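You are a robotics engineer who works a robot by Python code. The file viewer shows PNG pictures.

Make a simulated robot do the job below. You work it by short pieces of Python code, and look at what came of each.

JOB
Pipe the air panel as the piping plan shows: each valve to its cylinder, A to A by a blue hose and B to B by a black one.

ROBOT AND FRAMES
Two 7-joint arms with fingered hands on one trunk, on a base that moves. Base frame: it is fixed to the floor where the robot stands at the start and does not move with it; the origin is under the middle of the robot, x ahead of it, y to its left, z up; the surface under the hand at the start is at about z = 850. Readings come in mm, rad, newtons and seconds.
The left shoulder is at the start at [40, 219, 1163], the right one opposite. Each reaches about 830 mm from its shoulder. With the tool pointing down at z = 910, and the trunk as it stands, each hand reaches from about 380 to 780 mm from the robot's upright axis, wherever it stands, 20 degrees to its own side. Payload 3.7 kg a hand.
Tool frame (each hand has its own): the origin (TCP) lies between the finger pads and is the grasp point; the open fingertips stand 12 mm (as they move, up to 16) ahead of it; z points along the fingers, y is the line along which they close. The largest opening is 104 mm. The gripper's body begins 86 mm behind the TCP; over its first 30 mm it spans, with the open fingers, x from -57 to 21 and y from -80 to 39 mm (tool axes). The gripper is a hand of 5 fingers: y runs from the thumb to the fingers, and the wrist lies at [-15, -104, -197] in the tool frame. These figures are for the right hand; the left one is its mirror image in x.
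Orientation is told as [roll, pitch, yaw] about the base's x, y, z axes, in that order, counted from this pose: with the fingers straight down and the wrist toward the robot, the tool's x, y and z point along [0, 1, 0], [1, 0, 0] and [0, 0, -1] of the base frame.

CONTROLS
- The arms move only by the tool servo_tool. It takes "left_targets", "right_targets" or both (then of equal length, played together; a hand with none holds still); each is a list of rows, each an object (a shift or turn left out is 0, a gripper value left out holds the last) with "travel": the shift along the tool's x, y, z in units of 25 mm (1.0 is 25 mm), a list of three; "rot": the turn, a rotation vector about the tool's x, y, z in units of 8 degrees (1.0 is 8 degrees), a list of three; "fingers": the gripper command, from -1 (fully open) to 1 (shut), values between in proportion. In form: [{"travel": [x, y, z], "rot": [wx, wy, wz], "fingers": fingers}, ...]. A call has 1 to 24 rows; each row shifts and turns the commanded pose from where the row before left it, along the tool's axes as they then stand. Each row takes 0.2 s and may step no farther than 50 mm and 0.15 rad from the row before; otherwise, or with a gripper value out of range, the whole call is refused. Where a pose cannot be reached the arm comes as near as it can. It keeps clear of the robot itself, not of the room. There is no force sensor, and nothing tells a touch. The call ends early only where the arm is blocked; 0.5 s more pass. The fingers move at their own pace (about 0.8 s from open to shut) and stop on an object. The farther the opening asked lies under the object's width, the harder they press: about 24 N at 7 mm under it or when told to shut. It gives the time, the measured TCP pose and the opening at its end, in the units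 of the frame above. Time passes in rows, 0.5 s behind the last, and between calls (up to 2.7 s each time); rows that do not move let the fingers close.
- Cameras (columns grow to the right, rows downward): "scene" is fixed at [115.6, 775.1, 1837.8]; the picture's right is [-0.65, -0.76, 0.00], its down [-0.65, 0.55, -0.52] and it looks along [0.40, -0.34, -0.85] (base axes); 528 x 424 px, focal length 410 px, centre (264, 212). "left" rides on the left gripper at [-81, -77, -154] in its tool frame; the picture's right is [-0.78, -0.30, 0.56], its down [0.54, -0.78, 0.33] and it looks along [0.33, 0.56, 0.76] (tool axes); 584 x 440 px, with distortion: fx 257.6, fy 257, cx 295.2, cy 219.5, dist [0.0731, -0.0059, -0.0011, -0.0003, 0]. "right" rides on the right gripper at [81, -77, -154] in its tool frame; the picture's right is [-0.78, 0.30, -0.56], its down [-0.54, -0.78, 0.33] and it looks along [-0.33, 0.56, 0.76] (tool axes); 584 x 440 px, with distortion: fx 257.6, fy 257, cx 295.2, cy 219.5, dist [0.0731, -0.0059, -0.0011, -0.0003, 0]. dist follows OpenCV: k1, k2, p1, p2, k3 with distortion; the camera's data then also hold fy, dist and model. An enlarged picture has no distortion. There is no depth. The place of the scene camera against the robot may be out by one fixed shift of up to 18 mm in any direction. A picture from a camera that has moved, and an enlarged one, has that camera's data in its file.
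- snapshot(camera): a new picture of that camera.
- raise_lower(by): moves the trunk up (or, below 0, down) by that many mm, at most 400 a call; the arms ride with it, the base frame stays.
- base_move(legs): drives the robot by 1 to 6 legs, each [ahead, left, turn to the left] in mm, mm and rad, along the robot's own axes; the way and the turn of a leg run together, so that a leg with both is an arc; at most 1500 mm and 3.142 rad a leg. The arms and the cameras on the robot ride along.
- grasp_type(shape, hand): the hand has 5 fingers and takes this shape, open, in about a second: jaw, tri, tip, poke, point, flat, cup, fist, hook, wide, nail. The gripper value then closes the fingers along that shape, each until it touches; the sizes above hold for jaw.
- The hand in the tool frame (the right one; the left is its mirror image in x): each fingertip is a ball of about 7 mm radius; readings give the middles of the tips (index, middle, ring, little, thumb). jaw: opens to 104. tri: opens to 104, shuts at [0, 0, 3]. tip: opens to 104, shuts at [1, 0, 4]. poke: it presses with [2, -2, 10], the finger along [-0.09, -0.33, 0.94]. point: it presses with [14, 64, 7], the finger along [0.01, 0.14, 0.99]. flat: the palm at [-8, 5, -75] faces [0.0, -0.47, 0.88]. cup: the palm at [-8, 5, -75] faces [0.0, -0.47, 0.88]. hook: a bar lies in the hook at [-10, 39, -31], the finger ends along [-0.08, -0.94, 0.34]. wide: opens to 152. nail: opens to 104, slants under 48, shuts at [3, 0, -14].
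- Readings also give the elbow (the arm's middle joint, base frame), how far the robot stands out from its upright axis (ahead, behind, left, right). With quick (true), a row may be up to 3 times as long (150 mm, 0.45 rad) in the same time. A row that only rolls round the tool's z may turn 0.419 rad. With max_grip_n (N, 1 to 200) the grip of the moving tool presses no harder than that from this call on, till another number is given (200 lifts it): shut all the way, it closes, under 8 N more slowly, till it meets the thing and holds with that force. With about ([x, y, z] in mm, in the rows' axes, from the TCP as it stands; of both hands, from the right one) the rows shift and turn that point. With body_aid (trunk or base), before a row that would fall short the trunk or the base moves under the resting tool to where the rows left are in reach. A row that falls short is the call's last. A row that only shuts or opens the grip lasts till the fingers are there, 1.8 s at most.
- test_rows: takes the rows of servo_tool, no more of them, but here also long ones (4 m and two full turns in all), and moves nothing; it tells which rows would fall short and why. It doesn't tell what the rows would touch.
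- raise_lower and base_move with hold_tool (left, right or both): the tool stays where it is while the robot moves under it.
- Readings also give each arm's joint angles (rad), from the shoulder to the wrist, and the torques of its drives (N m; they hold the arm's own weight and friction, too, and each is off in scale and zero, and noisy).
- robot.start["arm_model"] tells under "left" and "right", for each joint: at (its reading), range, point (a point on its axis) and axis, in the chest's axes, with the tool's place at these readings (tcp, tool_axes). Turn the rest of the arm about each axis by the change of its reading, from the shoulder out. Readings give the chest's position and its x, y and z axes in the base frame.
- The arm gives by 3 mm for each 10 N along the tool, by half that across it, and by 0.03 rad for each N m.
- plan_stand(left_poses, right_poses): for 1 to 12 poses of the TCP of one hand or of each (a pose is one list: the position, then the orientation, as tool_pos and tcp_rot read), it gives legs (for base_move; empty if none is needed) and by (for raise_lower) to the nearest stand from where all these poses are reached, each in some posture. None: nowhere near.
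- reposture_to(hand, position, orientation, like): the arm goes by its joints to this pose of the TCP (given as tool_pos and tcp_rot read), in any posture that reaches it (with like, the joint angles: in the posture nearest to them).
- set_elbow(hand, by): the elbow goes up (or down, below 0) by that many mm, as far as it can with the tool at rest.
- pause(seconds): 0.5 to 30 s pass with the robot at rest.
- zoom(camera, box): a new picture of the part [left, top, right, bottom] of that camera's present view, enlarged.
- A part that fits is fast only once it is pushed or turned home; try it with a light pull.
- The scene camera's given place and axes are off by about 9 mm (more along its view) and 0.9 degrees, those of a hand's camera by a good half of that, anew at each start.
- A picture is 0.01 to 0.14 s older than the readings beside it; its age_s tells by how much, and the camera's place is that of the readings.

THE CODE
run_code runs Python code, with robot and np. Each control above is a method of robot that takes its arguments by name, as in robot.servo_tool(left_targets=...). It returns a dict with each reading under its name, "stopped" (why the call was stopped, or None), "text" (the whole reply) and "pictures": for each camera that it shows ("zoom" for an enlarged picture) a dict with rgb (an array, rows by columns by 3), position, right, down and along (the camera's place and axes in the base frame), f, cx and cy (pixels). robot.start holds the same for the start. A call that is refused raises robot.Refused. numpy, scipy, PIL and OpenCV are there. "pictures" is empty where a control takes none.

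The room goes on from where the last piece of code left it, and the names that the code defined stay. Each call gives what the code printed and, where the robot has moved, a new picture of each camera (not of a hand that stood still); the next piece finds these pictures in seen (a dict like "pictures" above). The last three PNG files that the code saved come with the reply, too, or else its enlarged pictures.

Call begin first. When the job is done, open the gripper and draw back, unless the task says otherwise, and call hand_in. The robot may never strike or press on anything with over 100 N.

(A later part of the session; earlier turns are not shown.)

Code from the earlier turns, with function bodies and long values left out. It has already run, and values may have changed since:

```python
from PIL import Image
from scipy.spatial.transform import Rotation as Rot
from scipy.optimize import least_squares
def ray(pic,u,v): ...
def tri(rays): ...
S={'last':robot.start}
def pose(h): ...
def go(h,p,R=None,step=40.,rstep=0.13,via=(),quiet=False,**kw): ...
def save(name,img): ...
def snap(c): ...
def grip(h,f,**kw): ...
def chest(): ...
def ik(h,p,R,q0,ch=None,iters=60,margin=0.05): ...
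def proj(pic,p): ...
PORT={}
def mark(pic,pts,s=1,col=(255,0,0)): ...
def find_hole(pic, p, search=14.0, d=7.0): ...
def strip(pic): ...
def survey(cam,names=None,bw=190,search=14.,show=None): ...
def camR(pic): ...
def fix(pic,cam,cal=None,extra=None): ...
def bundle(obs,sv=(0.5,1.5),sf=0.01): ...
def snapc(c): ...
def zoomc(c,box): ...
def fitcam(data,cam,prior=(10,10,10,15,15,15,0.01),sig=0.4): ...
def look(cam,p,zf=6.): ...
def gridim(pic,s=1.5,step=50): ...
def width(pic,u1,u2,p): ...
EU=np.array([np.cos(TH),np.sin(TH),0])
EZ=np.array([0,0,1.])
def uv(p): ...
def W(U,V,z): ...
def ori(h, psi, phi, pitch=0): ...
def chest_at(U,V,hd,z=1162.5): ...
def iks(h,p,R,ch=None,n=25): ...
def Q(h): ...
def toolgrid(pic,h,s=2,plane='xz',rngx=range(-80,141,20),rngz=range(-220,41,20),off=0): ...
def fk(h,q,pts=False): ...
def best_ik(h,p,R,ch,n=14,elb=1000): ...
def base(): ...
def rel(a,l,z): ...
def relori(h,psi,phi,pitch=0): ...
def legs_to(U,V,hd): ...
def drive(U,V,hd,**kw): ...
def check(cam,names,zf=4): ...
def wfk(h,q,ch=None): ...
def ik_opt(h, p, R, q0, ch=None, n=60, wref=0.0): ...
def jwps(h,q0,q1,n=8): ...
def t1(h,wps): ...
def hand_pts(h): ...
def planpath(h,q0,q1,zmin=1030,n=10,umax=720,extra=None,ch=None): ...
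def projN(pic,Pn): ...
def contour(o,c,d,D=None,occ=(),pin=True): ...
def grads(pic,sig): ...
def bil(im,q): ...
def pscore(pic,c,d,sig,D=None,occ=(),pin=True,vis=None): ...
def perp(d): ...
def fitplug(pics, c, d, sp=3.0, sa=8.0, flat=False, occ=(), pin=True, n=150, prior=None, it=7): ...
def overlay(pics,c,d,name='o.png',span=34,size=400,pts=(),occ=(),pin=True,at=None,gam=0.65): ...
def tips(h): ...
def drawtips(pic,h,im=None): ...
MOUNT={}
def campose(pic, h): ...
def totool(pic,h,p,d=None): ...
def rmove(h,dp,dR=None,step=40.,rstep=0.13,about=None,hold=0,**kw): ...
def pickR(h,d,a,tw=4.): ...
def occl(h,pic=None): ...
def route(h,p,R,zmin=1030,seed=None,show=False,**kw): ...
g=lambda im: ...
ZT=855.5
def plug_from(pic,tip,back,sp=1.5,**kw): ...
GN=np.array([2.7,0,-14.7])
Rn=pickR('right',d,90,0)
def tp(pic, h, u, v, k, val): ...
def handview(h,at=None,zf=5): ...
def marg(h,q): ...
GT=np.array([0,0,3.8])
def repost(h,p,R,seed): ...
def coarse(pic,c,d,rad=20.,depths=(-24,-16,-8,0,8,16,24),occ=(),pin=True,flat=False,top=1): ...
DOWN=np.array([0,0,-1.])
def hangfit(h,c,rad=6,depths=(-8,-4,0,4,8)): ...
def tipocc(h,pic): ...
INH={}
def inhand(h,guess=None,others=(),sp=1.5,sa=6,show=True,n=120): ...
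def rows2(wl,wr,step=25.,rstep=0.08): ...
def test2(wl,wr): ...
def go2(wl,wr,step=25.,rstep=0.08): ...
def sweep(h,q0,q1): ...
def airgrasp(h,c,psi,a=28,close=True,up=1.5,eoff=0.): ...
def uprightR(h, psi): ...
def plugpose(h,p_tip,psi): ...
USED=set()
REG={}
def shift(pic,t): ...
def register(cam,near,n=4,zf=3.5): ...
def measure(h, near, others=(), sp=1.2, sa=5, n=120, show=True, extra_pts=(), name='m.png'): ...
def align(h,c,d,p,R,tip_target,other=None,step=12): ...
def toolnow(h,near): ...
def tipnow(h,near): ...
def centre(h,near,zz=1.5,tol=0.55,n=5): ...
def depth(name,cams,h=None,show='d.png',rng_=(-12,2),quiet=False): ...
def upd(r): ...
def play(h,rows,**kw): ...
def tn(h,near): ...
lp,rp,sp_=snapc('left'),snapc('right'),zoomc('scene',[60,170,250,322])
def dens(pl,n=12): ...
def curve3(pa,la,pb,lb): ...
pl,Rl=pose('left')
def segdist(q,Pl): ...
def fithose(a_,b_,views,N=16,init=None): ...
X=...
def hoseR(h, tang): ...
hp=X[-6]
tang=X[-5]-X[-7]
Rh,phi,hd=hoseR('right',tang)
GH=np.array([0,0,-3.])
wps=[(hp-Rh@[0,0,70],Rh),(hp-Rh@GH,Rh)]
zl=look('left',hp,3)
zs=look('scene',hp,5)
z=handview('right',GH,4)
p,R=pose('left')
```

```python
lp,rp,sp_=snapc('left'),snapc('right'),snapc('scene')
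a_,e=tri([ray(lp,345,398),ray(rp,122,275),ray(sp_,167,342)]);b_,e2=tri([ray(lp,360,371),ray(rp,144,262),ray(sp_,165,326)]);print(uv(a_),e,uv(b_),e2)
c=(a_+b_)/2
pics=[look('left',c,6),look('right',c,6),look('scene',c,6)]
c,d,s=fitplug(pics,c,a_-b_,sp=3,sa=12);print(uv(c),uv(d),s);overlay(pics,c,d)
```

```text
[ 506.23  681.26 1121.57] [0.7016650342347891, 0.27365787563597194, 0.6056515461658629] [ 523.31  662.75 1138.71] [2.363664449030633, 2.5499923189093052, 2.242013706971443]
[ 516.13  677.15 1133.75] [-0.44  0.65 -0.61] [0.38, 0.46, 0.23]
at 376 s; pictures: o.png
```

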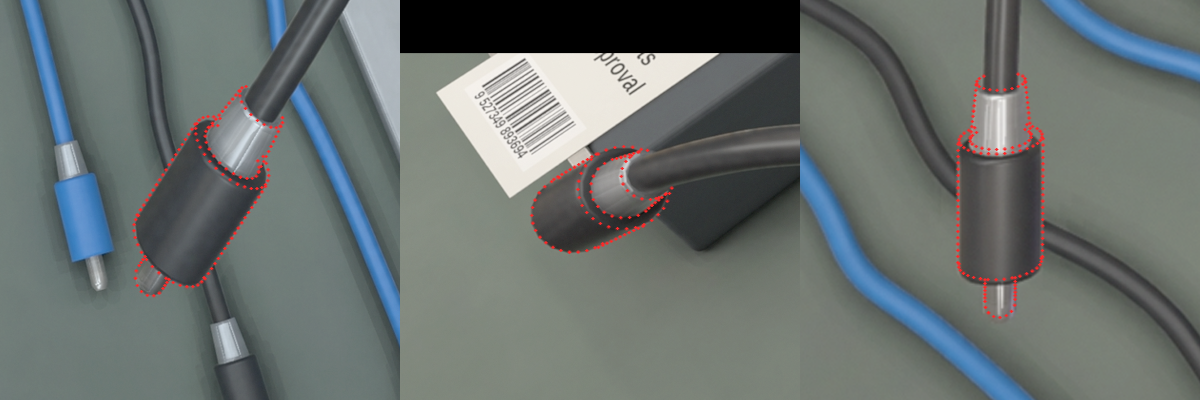

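```python
HS=np.array([[0,0,0,16],[0,22,-25,16],[-25,20,-45,30],[0,30,-70,24],[-25,10,-85,38],[0,-35,-30,16],[0,-52,-65,26],[-15,-30,-110,42],[-15,-65,-145,42],[-15,-104,-197,58],[87,-84,-165,30],[45,-80,-160,14]],float)
def spheres(h,p,R):
    L=HS[:,:3]*([1,1,1] if h=='right' else [-1,1,1]);return p+L@R.T,HS[:,3]
def clear(pl,pr):
    A,ra=spheres('left',*pl);B,rb=spheres('right',*pr);D=np.linalg.norm(A[:,None]-B,axis=2)-ra[:,None]-rb
    return round(D.min()),np.unravel_index(D.argmin(),D.shape)
p,R=pose('right');ax=np.cross(d,DOWN);ax/=np.linalg.norm(ax);dR=Rot.from_rotvec(ax*np.radians(42)).as_matrix()
p1=p+W(0,-10,-15);R1=dR@R;c1=p1+dR@(c-p);d1=dR@d;print(uv(c1),uv(d1),t1('right',[(p1,R1)]),clear(pose('left'),(p1,R1)))
def graspR(h,d,psi,a=26):
    R=ori(h,psi,a);ax=np.cross(DOWN,d);n=np.linalg.norm(ax);return Rot.from_rotvec(ax/max(n,1e-9)*np.arctan2(n,DOWN@d)).as_matrix()@R
for psi in(-40,-20,0,20):print(psi,clear((c1,graspR('left',d1,psi)),(p1,R1)))
```

```text
[ 541.56  629.82 1027.39] [-0.1   0.15 -0.98] every row is in reach (102, (np.int64(6), np.int64(10)))
-40 (29, (np.int64(10), np.int64(10)))
-20 (12, (np.int64(10), np.int64(10)))
0 (7, (np.int64(10), np.int64(10)))
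20 (15, (np.int64(10), np.int64(10)))
at 376 s; pictures: scene
```

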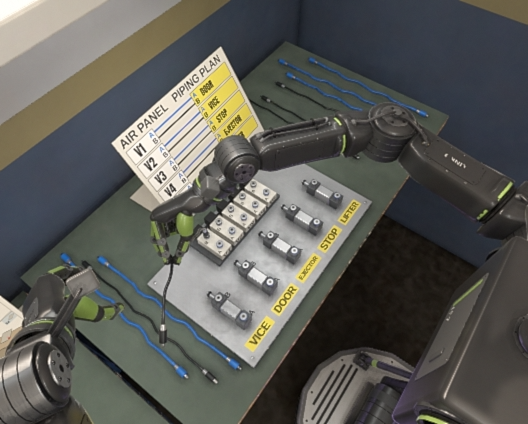

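```python
dR=Rot.from_rotvec(ax*np.radians(33)).as_matrix();R1=dR@R;c1=p1+dR@(c-p);d1=dR@d
go('right',p1,R1,step=10,rstep=0.05)
pics=[look('left',c1,3),look('right',c1,3),look('scene',c1,6)]
overlay(pics,c1,d1,span=60)
```

```text
right at [ 456.4  678.8 1132. ] err [ 0.81 -0.53 -0.1 ] [0.05 0.07 0.19] w 0.3
at 380 s; pictures: scene, right, o.png
```

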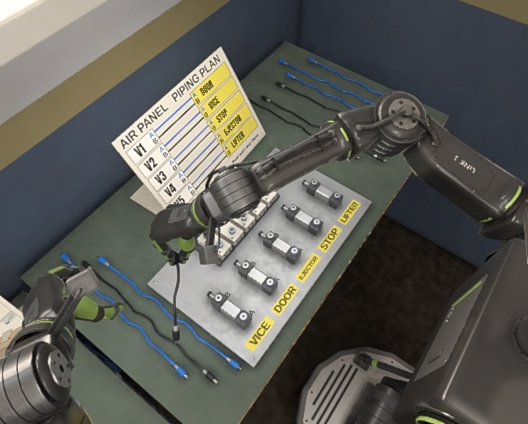

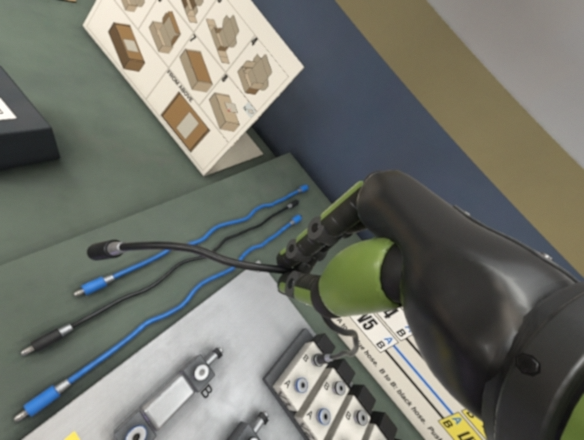

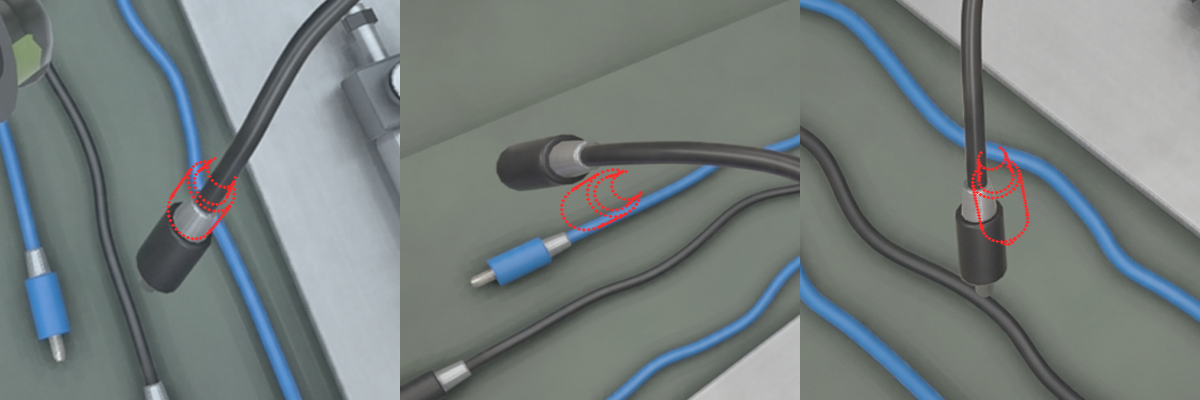

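```python
def findplug(cams,c,d,rad=28,zf=3.5):
    rays=[]
    for cam in cams:
        z=look(cam,c,6 if cam=='scene' else zf);cc,s=coarse(z,c,d,rad,(0,));rays.append(ray(z,*proj(z,cc)))
    c,e=tri(rays);pics=[look(cam,c,6) for cam in cams]
    c,d,s=fitplug(pics,c,d,sp=2.5,sa=10);print(uv(c),uv(d),s,np.round(e,1));overlay(pics,c,d,name='f.png');return c,d
c,d=findplug(['left','right','scene'],c1+W(-10,15,8),d1*.6+d*.4)
for psi in(-40,-20,0,20):
    R=graspR('left',d,psi);print(psi,clear((c,R),pose('right')),t1('left',[(c+W(0,70,0),R),(c,R)]))
```

```text
[ 525.52  654.53 1055.33] [-0.31  0.46 -0.83] [0.3, 0.47, 0.36] [0.3 0.2 0.3]
-40 (10, (np.int64(10), np.int64(10))) every row is in reach
-20 (0, (np.int64(10), np.int64(10))) every row is in reach
0 (2, (np.int64(9), np.int64(10))) every row is in reach
20 (-24, (np.int64(9), np.int64(10))) every row is in reach
at 380 s; pictures: scene, f.png
```

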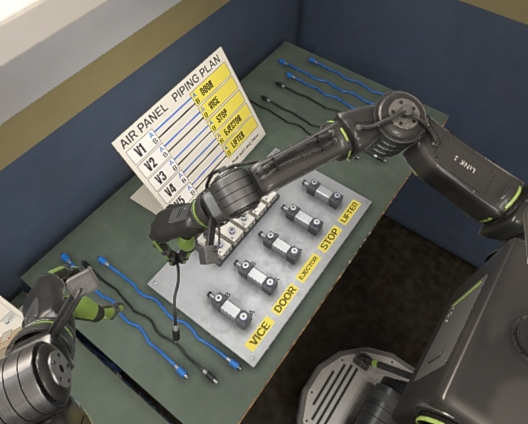

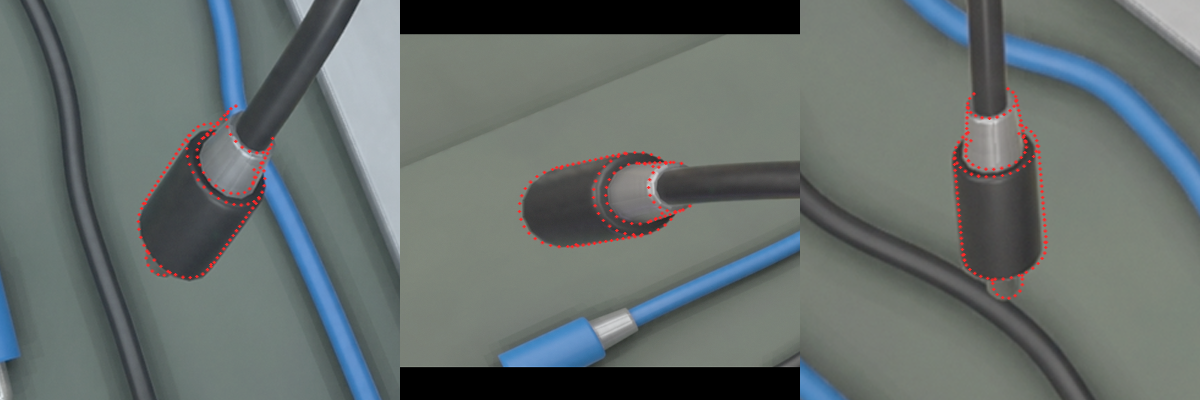

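```python
for a_ in(28,35):
  for psi in(-80,-65,-50):
    R=graspR('left',d,psi,a_);e=R@np.array([-np.cos(np.radians(a_)),0,np.sin(np.radians(a_))]);print(a_,psi,clear((c,R),pose('right')),clear((c-e*55,R),pose('right')),t1('left',[(c-e*55,R),(c,R)]))
```

```text
28 -80 (34, (np.int64(4), np.int64(0))) (48, (np.int64(10), np.int64(3))) left hand would fall short: row 1, 2 (row 1: joint 6 at its end (1 is at the shoulder); short by 61.0 mm and 0.419 rad; another posture of the arm reaches the last pose; with body_aid the robot looks for a place from which the row
28 -65 (39, (np.int64(3), np.int64(0))) (58, (np.int64(10), np.int64(3))) left hand would fall short: row 1 (row 1: joint 4, 6 at its end (1 is at the shoulder); short by 12.0 mm and 0.07 rad; another posture of the arm reaches the last pose; with body_aid the robot looks for a place from which the rows
28 -50 (27, (np.int64(10), np.int64(10))) (68, (np.int64(10), np.int64(3))) every row is in reach
35 -80 (40, (np.int64(3), np.int64(0))) (54, (np.int64(10), np.int64(3))) left hand would fall short: row 1, 2 (row 1: joint 4, 6 at its end (1 is at the shoulder); short by 74.0 mm and 0.506 rad; no clear posture reaches the last pose from here; it does with the base 100.0 mm ahead and 0.0 to the left;
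35 -65 (45, (np.int64(3), np.int64(0))) (65, (np.int64(10), np.int64(3))) left hand would fall short: row 1 (row 1: joint 6 at its end (1 is at the shoulder); short by 34.0 mm and 0.209 rad; another posture of the arm reaches the last pose; with body_aid the robot looks for a place from which the rows a
35 -50 (47, (np.int64(10), np.int64(10))) (75, (np.int64(10), np.int64(3))) every row is in reach
at 380 s; pictures: scene
```

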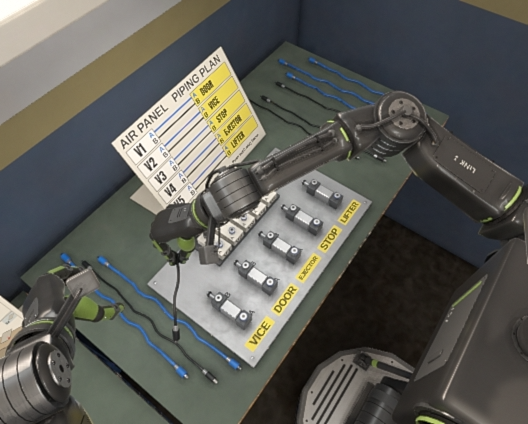

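```python
def refit(h,c,d,rad=6,depths=(-6,-3,0,3,6),sa=3):
    z=look(h,c,6);c,s=coarse(z,c,d,rad,depths);c,d,s=fitplug([z],c,d,sp=1.5,sa=sa,it=5,n=100);return z,c,d,s
def airgrasp(h,c,psi,d=DOWN,a=26,close=True,up=2.5,eoff=0.,force=13,first=55):
    R=graspR(h,d,psi,a);sg=1 if h=='right' else -1
    e=R@np.array([sg*np.cos(np.radians(a)),0,np.sin(np.radians(a))]);d0=d.copy()
    if S['last'][h+'_grip_width']<30 or S['last'][h+'_grip_width']>48:grip(h,0.25)
    go(h,c-e*first-R@GT,R,step=25,rstep=0.1)
    z,c,d,s=refit(h,c,d0,12,(-12,-6,0,6,12));print(uv(c),uv(d),s);pc,Rc=campose(z,h)
    if s[0]<0.3 or d@d0<0.96:
        overlay([z],c,d,size=440,span=30);print('unsure');return None
    rmove(h,c-d*up-e*18-(pc+Rc@GT),step=15)
    z,c,d,s=refit(h,c,d0,5,(-4,0,4));print(uv(c),uv(d),s);pc,Rc=campose(z,h)
    rmove(h,c-d*up+e*eoff-(pc+Rc@GT),step=10)
    for i in range(4):
        z,c,d,s=refit(h,c,d0,4,(-3,0,3));pc,Rc=campose(z,h);off=c-d*up+e*eoff-(pc+Rc@GT);print('off e,y,d',np.round([off@e,off@Rc[:,1],off@d],1),s)
        ok=abs(off@e)<1.3 and abs(off@d)<2 and abs(off@Rc[:,1])<3
        if ok:break
        rmove(h,off)
    overlay([z],c,d,size=440,span=30)
    if s[0]<0.3 or not close or not ok:return None
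    INH[h]=totool(z,h,c,d)
    r=grip(h,1.0,max_grip_n=7.5);upd(robot.pause(seconds=1.5));grip(h,1.0,max_grip_n=force);print(S['last'][h+'_fingertips'])
    return inhand(h,sp=2,sa=7)
R=graspR('left',d,-45,30);e=R@np.array([-np.cos(np.radians(30)),0,np.sin(np.radians(30))])
print(t1('left',[(c-e*90+[0,0,40],R),(c-e*55,R),(c,R)]),clear((c,R),pose('right')))
go('left',c-e*90+[0,0,40],R,step=25,rstep=0.1)
o=airgrasp('left',c,-45,d,a=30)
```

```text
every row is in reach (26, (np.int64(10), np.int64(10)))
left at [ 409.5  832.1 1103.3] err [-0.37  1.    1.22] [ 0.18 -0.12  0.16] w 57.6
left at [ 391.7  804.3 1063.1] err [0.67 0.08 0.78] [ 0.04 -0.17 -0.29] w 39.6
[ 524.14  653.72 1053.79] [-0.29  0.44 -0.85] [0.46]
[ 524.6   654.28 1053.19] [-0.29  0.45 -0.84] [0.47]
off e,y,d [-0.  -0.1 -0.5] [0.49]
[[-9.5, 3.7, 4.1], [8.9, 8.9, 3.9], [24.9, -4.7, -65.0], [37.1, -5.2, -69.5], [-0.2, -11.7, 3.2]]
left in hand [1.71 0.76 3.13] [ 0.35 -0.01  0.94] a=20.5 [0.4] w 2.7
at 392 s; pictures: scene, left, o.png, ih_left.png
```

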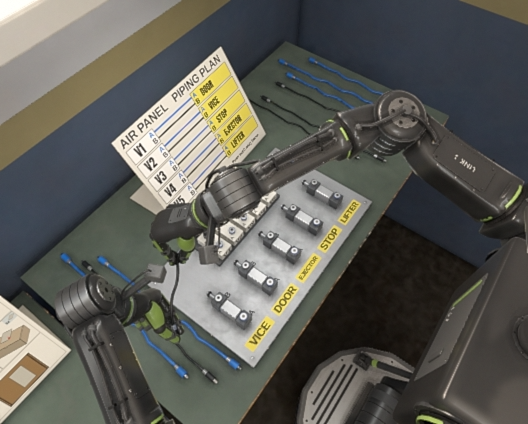

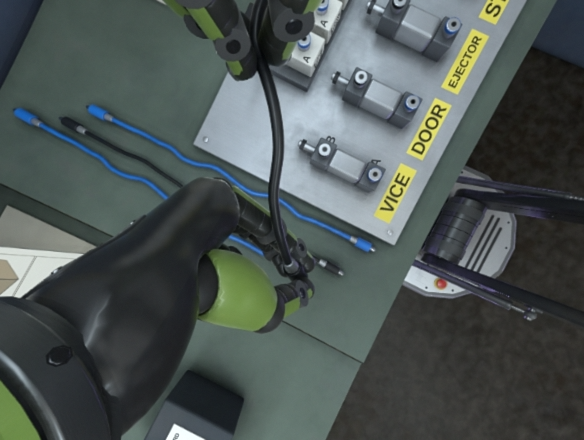

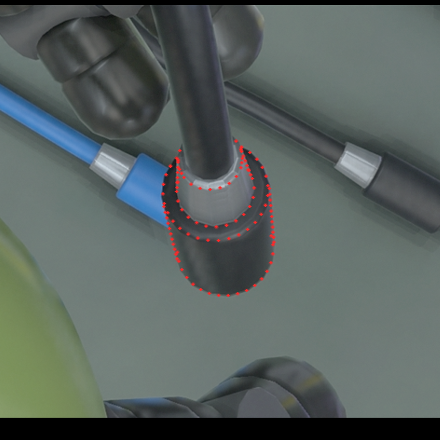

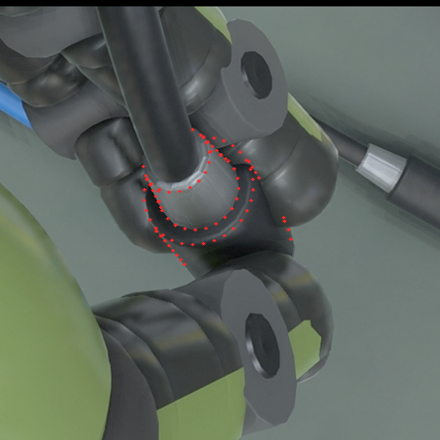

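```python
grip('right',0.0,max_grip_n=10);p,R=pose('right');rmove('right',-R[:,2]*50,step=12)
go('right',W(520,250,1150),ori('right',10,25),step=30)
z,c,d=inhand('left')
tg=plugpose('left',PORT['doorB']+[0,0,50],10)
mid=plugpose('left',W(500,540,1000),-15)
print(t1('left',[mid,tg]))
```

```text
right at [ 449.9  364.7 1151.7] err [-1.82 -1.2  -1.7 ] [ 0.05  0.08 -0.23] w 52.5
left in hand [3.28 1.48 4.92] [ 0.32 -0.05  0.95] a=18.5 [0.41] w 2.6
every row is in reach
at 398 s; pictures: scene, right, ih_left.png
```

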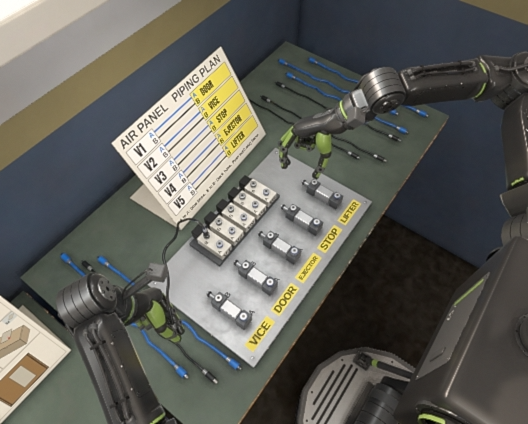

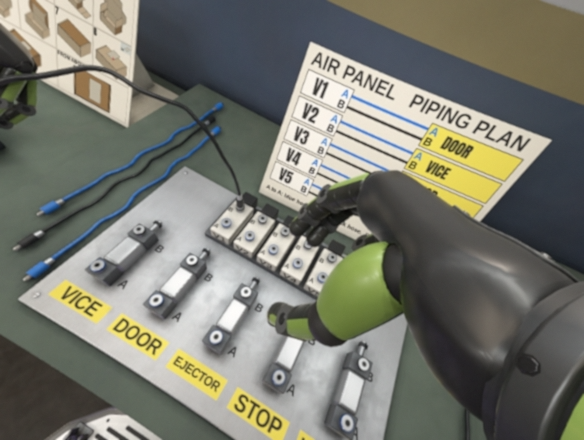

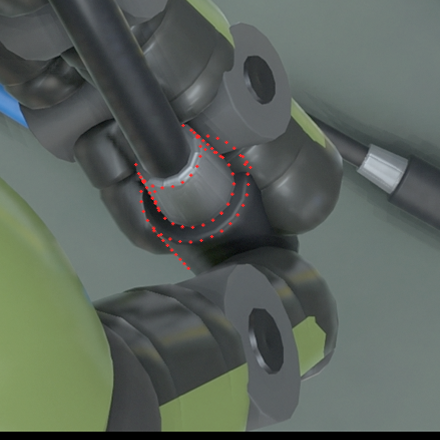

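```python
mid=plugpose('left',W(490,540,1000),0);tg=plugpose('left',PORT['doorB']+[0,0,45],40)
print(t1('left',[mid,tg]),clear(tg,pose('right')))
go('left',*mid,step=12,rstep=0.06);z,c,d=inhand('left');s1=snapc('right')
tg=plugpose('left',PORT['doorB']+[0,0,45],40)
go('left',*tg,step=12,rstep=0.06)
Rv=ori('right',40,0,-35);pv=W(590,270,985)
print(t1('right',[(pv,Rv)]),clear(pose('left'),(pv,Rv)))
save('t.png',s1['rgb'])
```

```text
every row is in reach (33, (np.int64(10), np.int64(0)))
left at [ 351.4  637.6 1025.1] err [-0.95 -0.83  1.02] [-0.1   0.13  0.22] w 2.3
left in hand [4.94 1.09 1.28] [0.38 0.05 0.92] a=22.6 [0.32] w 2.3
left at [445.7 526.1 972.6] err [ 0.76  0.39 -1.07] [-0.03 -0.32 -0.26] w 2.3
every row is in reach (97, (np.int64(10), np.int64(3)))
at 406 s; pictures: scene, left, ih_left.png, t.png
```

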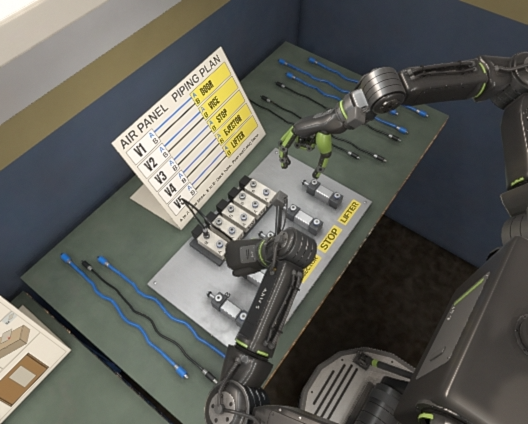

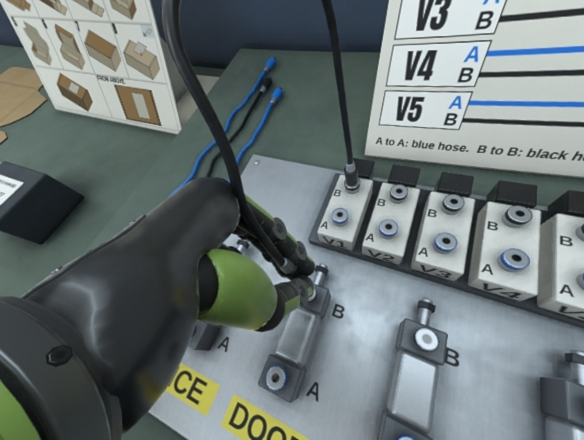

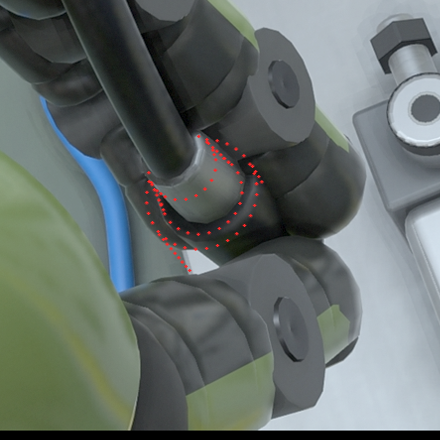

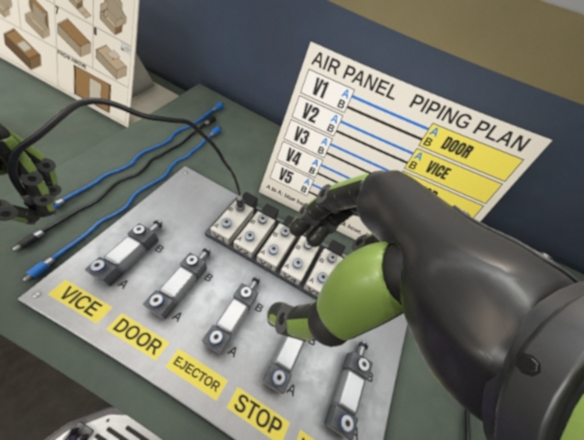

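```python
go('right',pv,Rv,step=30)
print(S['last']['left_fingertips'])
p,R=pose('left');zl=look('left',p+R@[6,0,0],6);zr=look('right',p+R@[6,0,0],5)
save('t.png',g(np.hstack([zl['rgb'],zr['rgb']])))
```

```text
right at [509.8 399.7 983.8] err [ 1.75 -0.56  1.2 ] [0.05 0.08 0.04] w 52.6
[[-8.3, 0.3, 2.5], [10.0, 9.0, 4.2], [24.8, -3.9, -64.9], [37.2, -6.1, -70.4], [-1.4, -11.4, 3.2]]
at 407 s; pictures: scene, right, t.png
```

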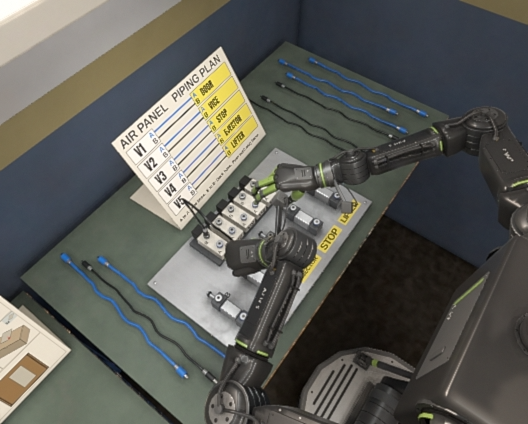

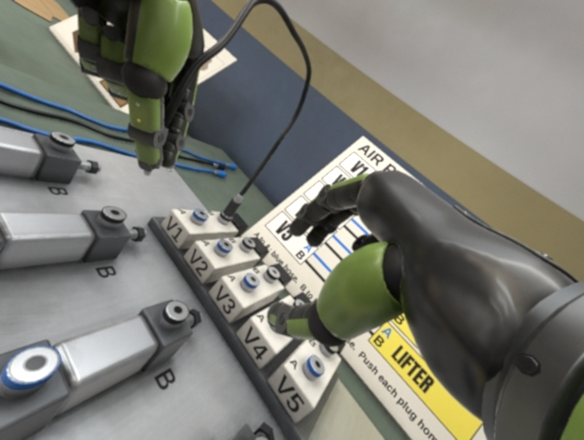

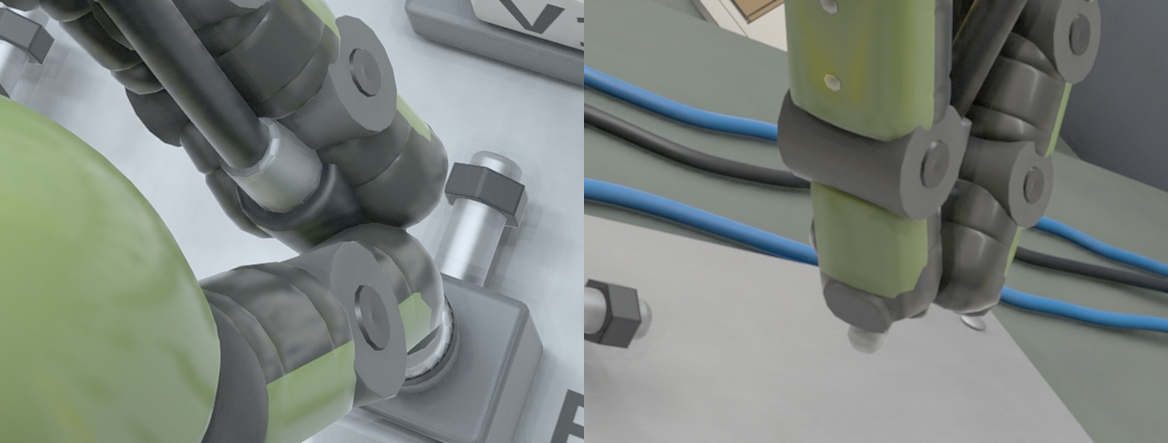

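```python
near=PORT['doorB'];tl=register('left',near);tr=register('right',near)
zl,zr=shift(zl,tl),shift(zr,tr)
def fitpts(obs,c,d):
    a_,b_=perp(d)
    def un(x):
        e=d+a_*x[3]+b_*x[4];return c+x[:3],e/np.linalg.norm(e)
    def res(x):
        cc,e=un(x);return np.r_[np.ravel([proj(pic,cc+s_*e)-u for pic,s_,u in obs])/2,x[:3]/8,x[3:]/.3]
    return un(least_squares(res,np.zeros(5)).x)
p,R=campose(zl,'left')
c,d=fitpts([(zl,-21,(260,146)),(zl,-11,(291,190)),(zr,19.5,(283,345)),(zr,15,(287,326))],p+R@[5,0,0],R@np.array([.2,0,.98]))
oc=tipocc('left',zl)+[(p+R@np.array(S['last']['left_fingertips'][1]),7)]
print(totool(zl,'left',c,d))
c,d,s=fitplug([zl,zr],c,d,sp=1,sa=3,occ=oc);INH['left']=totool(zl,'left',c,d);print(INH['left'],s,uv(c+20.5*d-near),np.degrees(uv(d)[:2]))
overlay([zl,zr],c,d,occ=oc,size=500)
```

```text
reg left [-1.13  1.26 -2.  ] ['doorA', 'V1A', 'V2A', 'ejB'] res 0.05
 reg right [-1.06  0.06 -0.37] ['doorB', 'V1A', 'V2A', 'ejB'] res 0.13
(array([-0.67, -4.2 , -0.85]), array([ 0.17, -0.17,  0.97]))
(array([ 0.55, -2.31,  0.13]), array([ 0.17, -0.14,  0.97])) [0.26, 0.25] [-1.46 -8.95 48.59] [ -0.38 -16.05]
at 407 s; pictures: o.png
```

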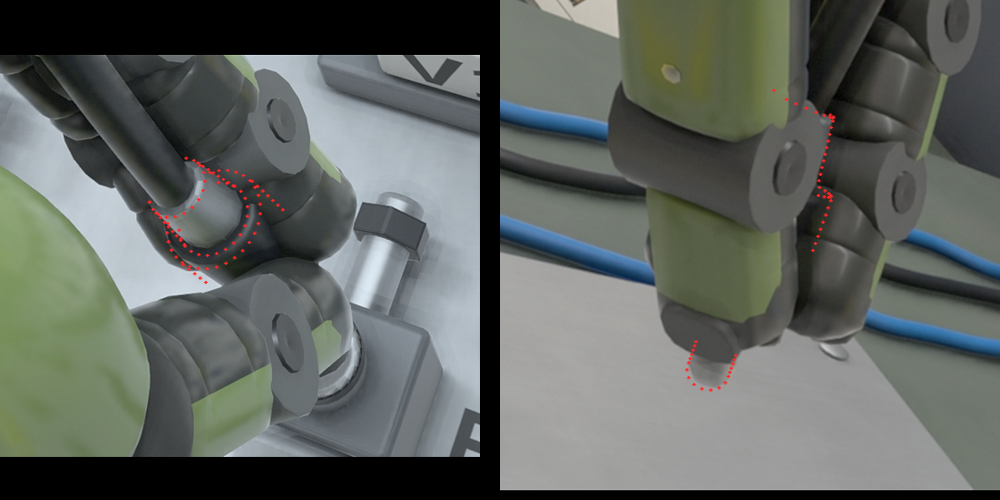

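```python
for psi,pt,pv in[(80,-20,W(690,290,985)),(70,-25,W(680,280,990))]:
    Rv=ori('right',psi,0,pt);print(t1('right',[(pv,Rv)]),clear(pose('left'),(pv,Rv)),uv(pv+Rv@MOUNT['right'][0]),spheres('right',pv,Rv)[0]@EU)
pv=W(690,290,985);Rv=ori('right',80,0,-20)
go('right',pv,Rv,step=25,rstep=0.1)
tr=register('right',near);zr2=shift(look('right',c-tr,6),tr)
c,d,s=fitplug([zl,zr,zr2],c,d,sp=2.5,sa=7,occ=oc);INH['left']=totool(zl,'left',c,d);print(INH['left'],s,uv(c+20.5*d-near),np.degrees(uv(d)[:2]))
overlay([zl,zr,zr2],c,d,occ=oc,size=450)
```

```text
every row is in reach (135, (np.int64(10), np.int64(10))) [ 583.02  178.11 1102.42] [690.   692.11 715.21 690.74 711.2  682.51 677.65 693.34 685.55 676.1  580.82 623.13]
every row is in reach (127, (np.int64(10), np.int64(10))) [ 551.88  179.23 1095.75] [680.   683.21 703.19 679.18 694.31 664.81 654.49 668.9  652.99 633.38 548.36 589.79]
right at [606.2 441.3 986.3] err [-1.99  0.43 -1.3 ] [-0.04 -0.16 -0.02] w 52.6
 reg right [-1.    1.85 -0.08] ['doorB', 'doorA', 'V1A', 'V2A'] res 0.16
(array([1.64, 0.7 , 1.01]), array([ 0.2 , -0.02,  0.98])) [0.33, 0.25, 0.26] [ 1.98 -4.61 46.81] [  4.13 -10.66]
at 410 s; pictures: scene, right, o.png
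```

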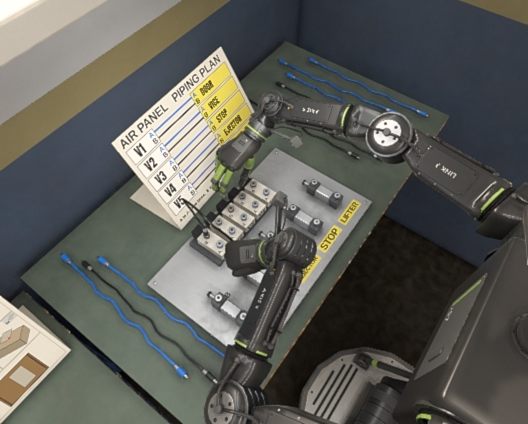

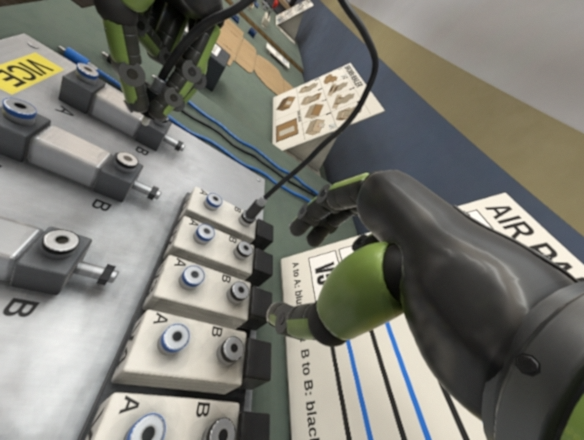

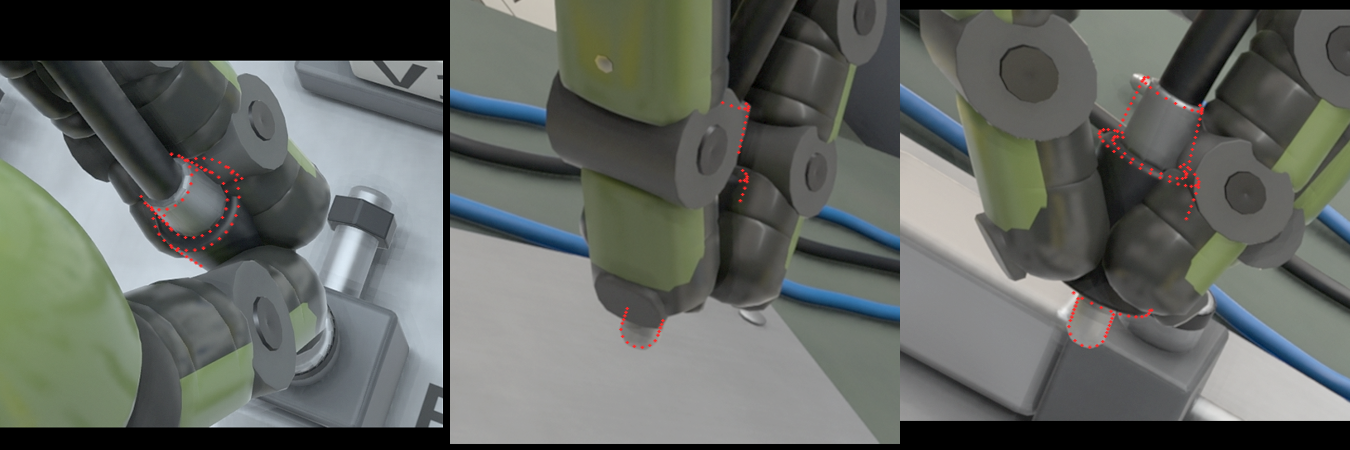

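```python
def tipocc(h,pic):
    p,R=campose(pic,h);f=np.array(S['last'][h+'_fingertips']);T=f[4]
    o=[(f[0],7),(T,8.5)]
    if S['last'][h+'_shape']!='nail':o+=[(T+[0,-5,-9],9.5),(T+[0,-11,-18],11),(f[0]+[0,4,-9],7)]
    if S['last'][h+'_shape']=='tri':o+=[(f[1],7)]
    return [(p+R@c,r) for c,r in o]
p,R=campose(zl,'left')
align('left',c,d,p,R,near+[0,0,6])
c,d,p,R=measure('left',near,['right'],sp=1.2,sa=4)
```

```text
reg left [-0.25  1.8  -0.81] ['doorA', 'V1A', 'V2A'] res 0.04
 reg right [-1.02  1.7  -0.11] ['doorB', 'doorA', 'V1A', 'V2A'] res 0.12
left in hand [2.11 0.99 1.54] [ 0.17 -0.08  0.98] [0.33, 0.32] w 2.2 | tip-port [-0.02 -0.86  6.31] tilt [-1.  -3.8]
at 412 s; pictures: scene, left, m.png
```

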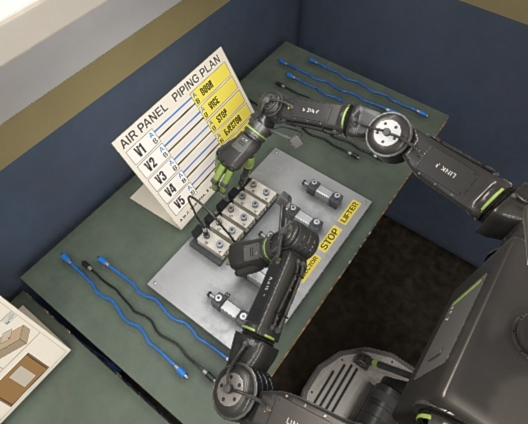

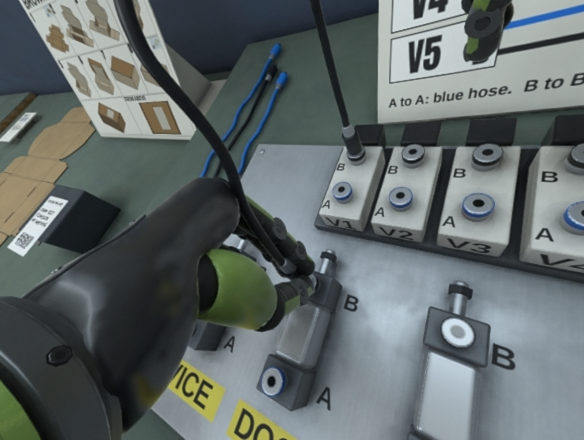

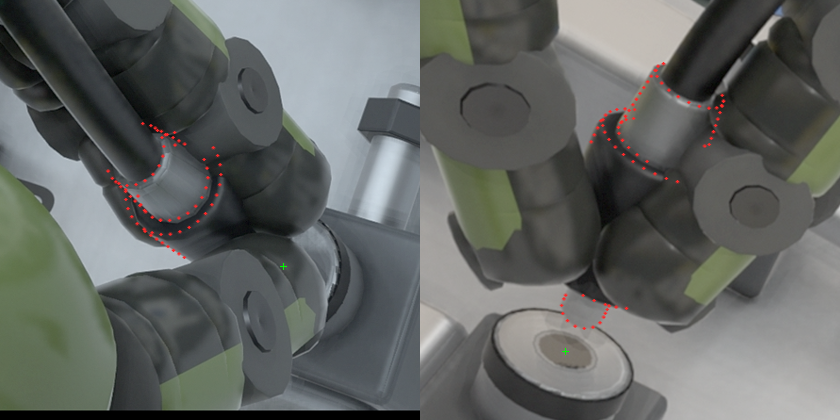

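```python
align('left',c+20.5*d-20.5*((d+DOWN)/np.linalg.norm(d+DOWN)),(d+DOWN)/np.linalg.norm(d+DOWN),p,R,near+[0,0,2])
t=centre('left',near)
USED.add('doorB')
def side(cam,name,span=22,size=330,dz=8):
    z=shift(look(cam,PORT[name]+[0,0,dz]-REG.get(cam,0),6),REG.get(cam,0));overlay([z],PORT[name]+[0,0,dz],None,span=span,size=size,name='_s.png');return np.array(Image.open('_s.png'))
ims=[side('right','doorB')];cmd=t[2]
for dz in(6,4,4):
    rmove('left',[0,0,-dz],step=2);cmd-=dz;t=tipnow('left',near)-near;print('cmd %.1f'%cmd,uv(t),S['last']['left_joint torques'],S['last']['left_grip_width']);ims.append(side('right','doorB'))
save('t.png',np.hstack(ims))
```

```text
centred [0.09 0.35 1.33] 0
cmd -4.7 [ 0.16 -0.03 -3.09] [13.44, -2.21, 4.2, 2.1, -0.67, 0.16, -0.08] 1.9
cmd -8.7 [ 0.05  0.24 -5.35] [12.56, -1.15, 3.61, 1.45, -0.25, 0.26, -0.09] 2.2
cmd -12.7 [ 0.55  0.06 -6.9 ] [10.32, -1.14, 2.32, 0.6, 0.04, 0.33, -0.09] 2.5
at 415 s; pictures: scene, left, _s.png, t.png
```

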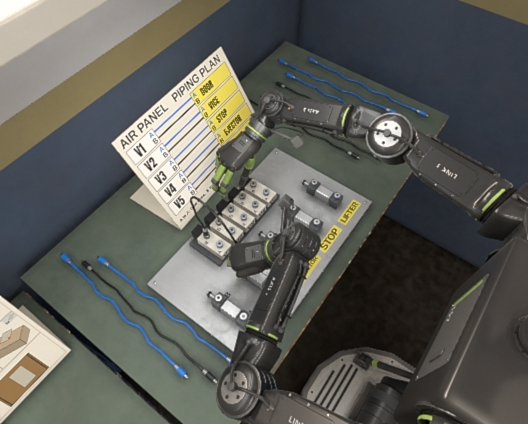

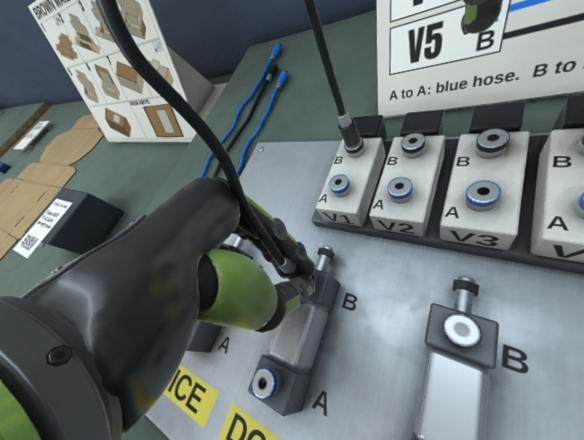

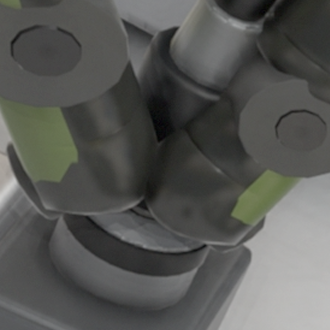

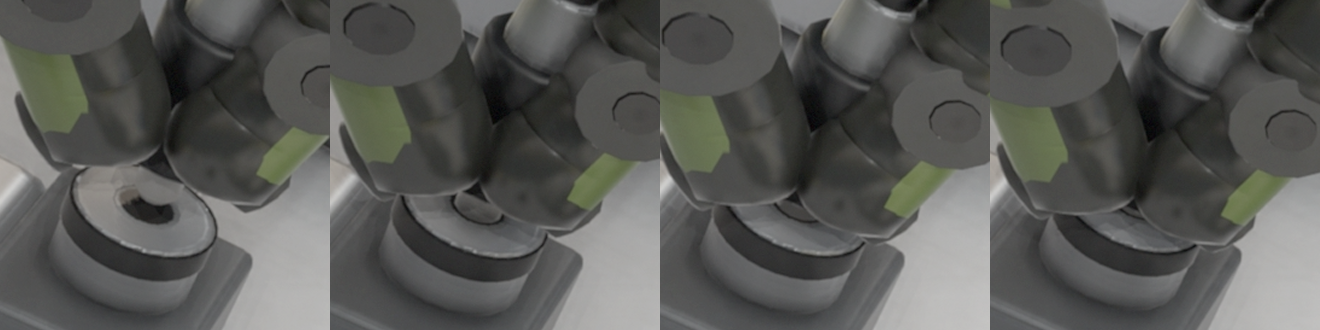

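```python
ims=[]
for dz in(4,4,3):
    rmove('left',[0,0,-dz],step=2);cmd-=dz;t=tipnow('left',near)-near;print('cmd %.1f'%cmd,uv(t),S['last']['left_joint torques'],S['last']['left_grip_width']);ims.append(side('right','doorB'))
    if t[2]-cmd>12:break
rmove('left',[0,0,t[2]-cmd-1.5],step=4);grip('left',0.4,max_grip_n=10)
ims.append(side('right','doorB'))
p,R=pose('left');e=R[:,2]*[1,1,0];eh=np.cross(R[:,1],EZ);eh/=np.linalg.norm(eh);print(uv(eh))
rmove('left',-eh*25+[0,0,12],step=10);rmove('left',-eh*25+[0,0,30],step=15)
save('t.png',np.hstack(ims))
dp,c,d=depth('doorB',['right','left'],None,show='d0.png',rng_=(-10.5,-3))
```

```text
cmd -16.7 [  0.14   0.37 -10.02] [9.03, -0.46, 1.6, 0.52, 0.44, 0.27, -0.14] 3.0
cmd -20.7 [  0.63   0.58 -10.85] [6.7, -0.91, 0.53, -0.53, 1.21, 0.49, -0.15] 3.3
cmd -23.7 [  1.3    0.8  -11.76] [4.25, -0.33, -0.35, -0.83, 1.53, 0.85, -0.16] 4.1
[ 0.65 -0.76  0.  ]
doorB depth 9.5 tilt [-0.4  1.8] off [-0.  -0.3] [0.35, 0.44]
at 422 s; pictures: scene, left, _s.png, t.png, d0.png
```

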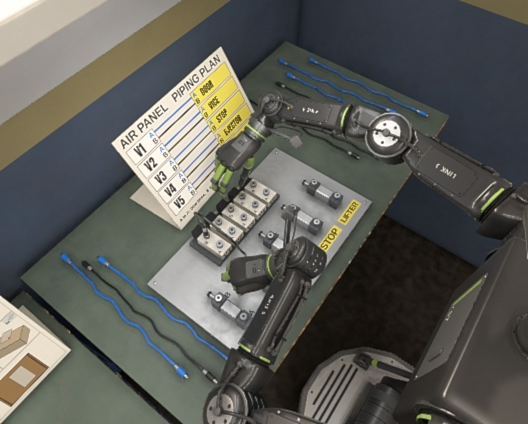

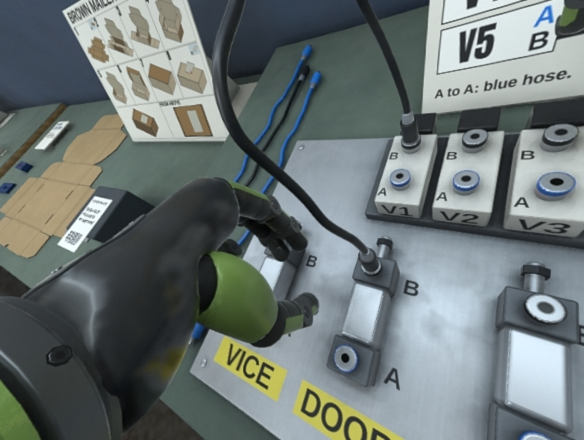

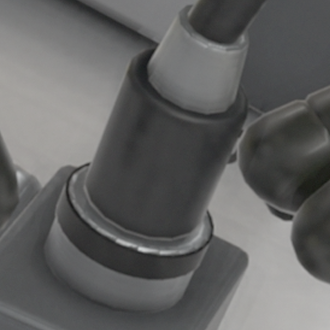

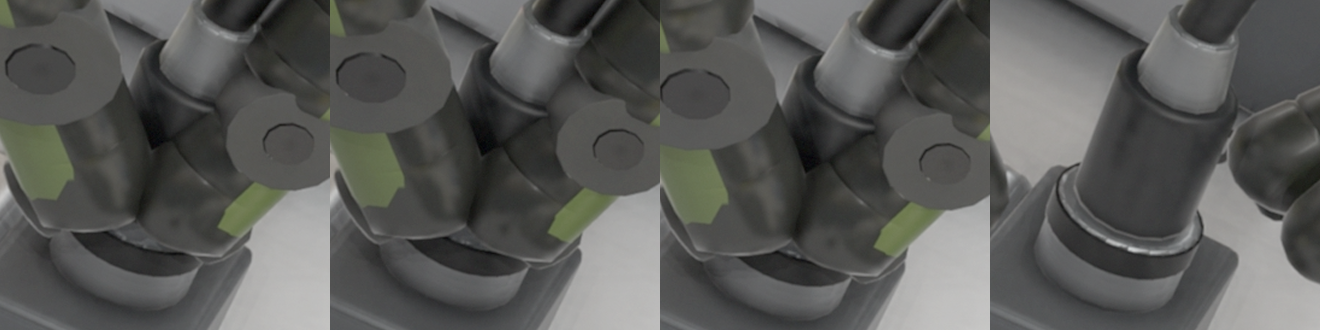

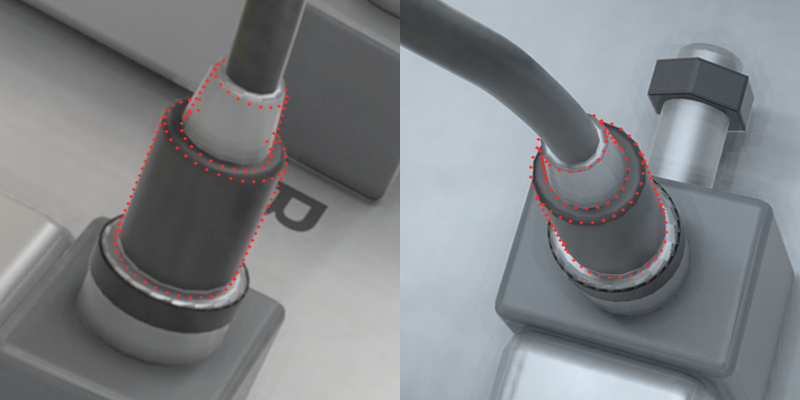

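```python
SEAT={'V1B':8.9,'doorB':9.5}
go('right',W(560,200,1120),ori('right',10,25),via=[(W(660,230,1040),ori('right',60,10,-10))],step=35)
go('left',W(440,520,1080),ori('left',60,10),step=30)
upd(robot.grasp_type(shape='nail',hand='left'));grip('left',0.47)
zs=look('scene',W(440,620,856),5);save('t.png',g(zs['rgb']))
print(Q('left'),Q('right'))
def nailR(h,d,tilt=10):return pickR(h,d,90-tilt,0)
c0=W(440,608,ZT);Rn=nailR('left',-EU)
print(t1('left',[(c0+[0,0,100],Rn),(c0-Rn@GN,Rn),(W(470,620,1100),Rn),(W(520,640,1270),ori('left',50,0,-20)),(W(560,660,1400),ori('left',0,0,-40))]))
```

```text
!! right hand out of reach, approached as far as the arm can: row 9 (row 9: joint 3, 7 at its end (1 is at the shoulder); short by 13.0 mm and 0.087 rad)
Traceback (most recent call last):
  File "code100", line 2, in <module>
    go('right',W(560,200,1120),ori('right',10,25),via=[(W(660,230,1040),ori('right',60,10,-10))],step=35)
    ~~^^^^^^^^^^^^^^^^^^^^^^^^^^^^^^^^^^^^^^^^^^^^^^^^^^^^^^^^^^^^^^^^^^^^^^^^^^^^^^^^^^^^^^^^^^^^^^^^^^^
  File "code4", line 31, in go
    r=play(h,mkrows(p0,R_0,list(via)+[(p,R)],step,rstep),**kw)
  File "code77", line 13, in play
    raise RuntimeError('move ended early: %s %s'%(r['stopped'],S['warn']))
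RuntimeError: move ended early: None ['right hand out of reach, approached as far as the arm can: row 9 (row 9: joint 3, 7 at its end (1 is at the shoulder); short by 13.0 mm and 0.087 rad)']
at 425 s; pictures: scene, right
```

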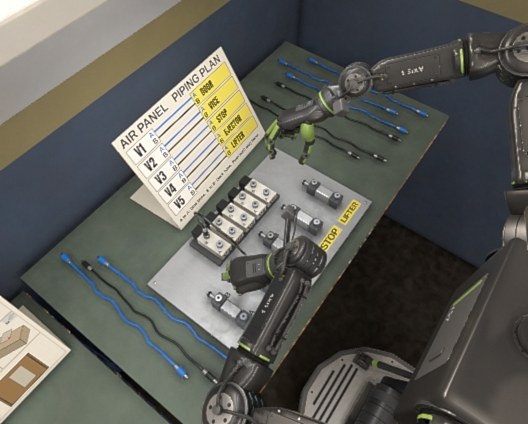

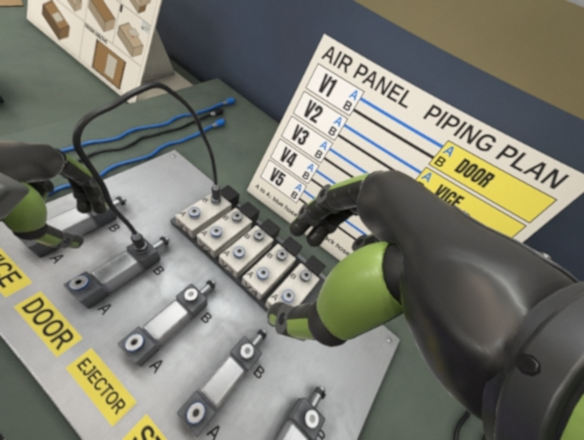

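```python
def relax(h,quiet=False):
    p,R=pose(h);q0=Q(h);q1,ok=ik_opt(h,p,R,q0)
    dz=wfk(h,q1)[2][3][2]-wfk(h,q0)[2][3][2]
    if ok and abs(dz)>20: upd(robot.set_elbow(hand=h,by=float(dz)))
    if not quiet:print(h,'relax',q0,'->',Q(h),'aim',q1,'dz %.0f'%dz)
relax('right');relax('left')
```

```text
right relax [ 2.35  0.79 -2.58  1.65 -0.5   0.48  2.97] -> [ 2.35  0.79 -2.58  1.65 -0.5   0.48  2.97] aim [ 2.29  0.81 -2.52  1.61 -0.51  0.52  2.95] dz -12
left relax [ 1.06  0.29 -1.28  1.88  0.39 -2.    1.96] -> [ 1.66  0.26 -1.95  1.87  0.94 -1.6   2.46] aim [ 1.69  0.26 -1.97  1.88  0.96 -1.57  2.47] dz 175
at 426 s; pictures: scene
```

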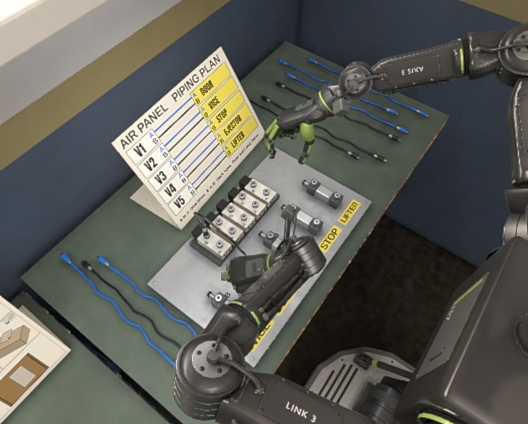

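```python
NOM=[1.2,0.7,-1.1,1.6,1.4,-1.1,0.8]
p1,R1=W(520,50,1200),ori('right',0,25)
q1,ok=ik_opt('right',p1,R1,NOM);print(q1);sweep('right',Q('right'),q1)
```

```text
[ 1.48  1.34 -0.96  1.71  1.71 -1.33  0.55]
hand [ 440.  -20. 1092.] [ 706.  255. 1385.] elbow [ 173. -124. 1226.] [ 261.  -40. 1369.]
at 426 s; pictures: none, as the robot has not moved
```

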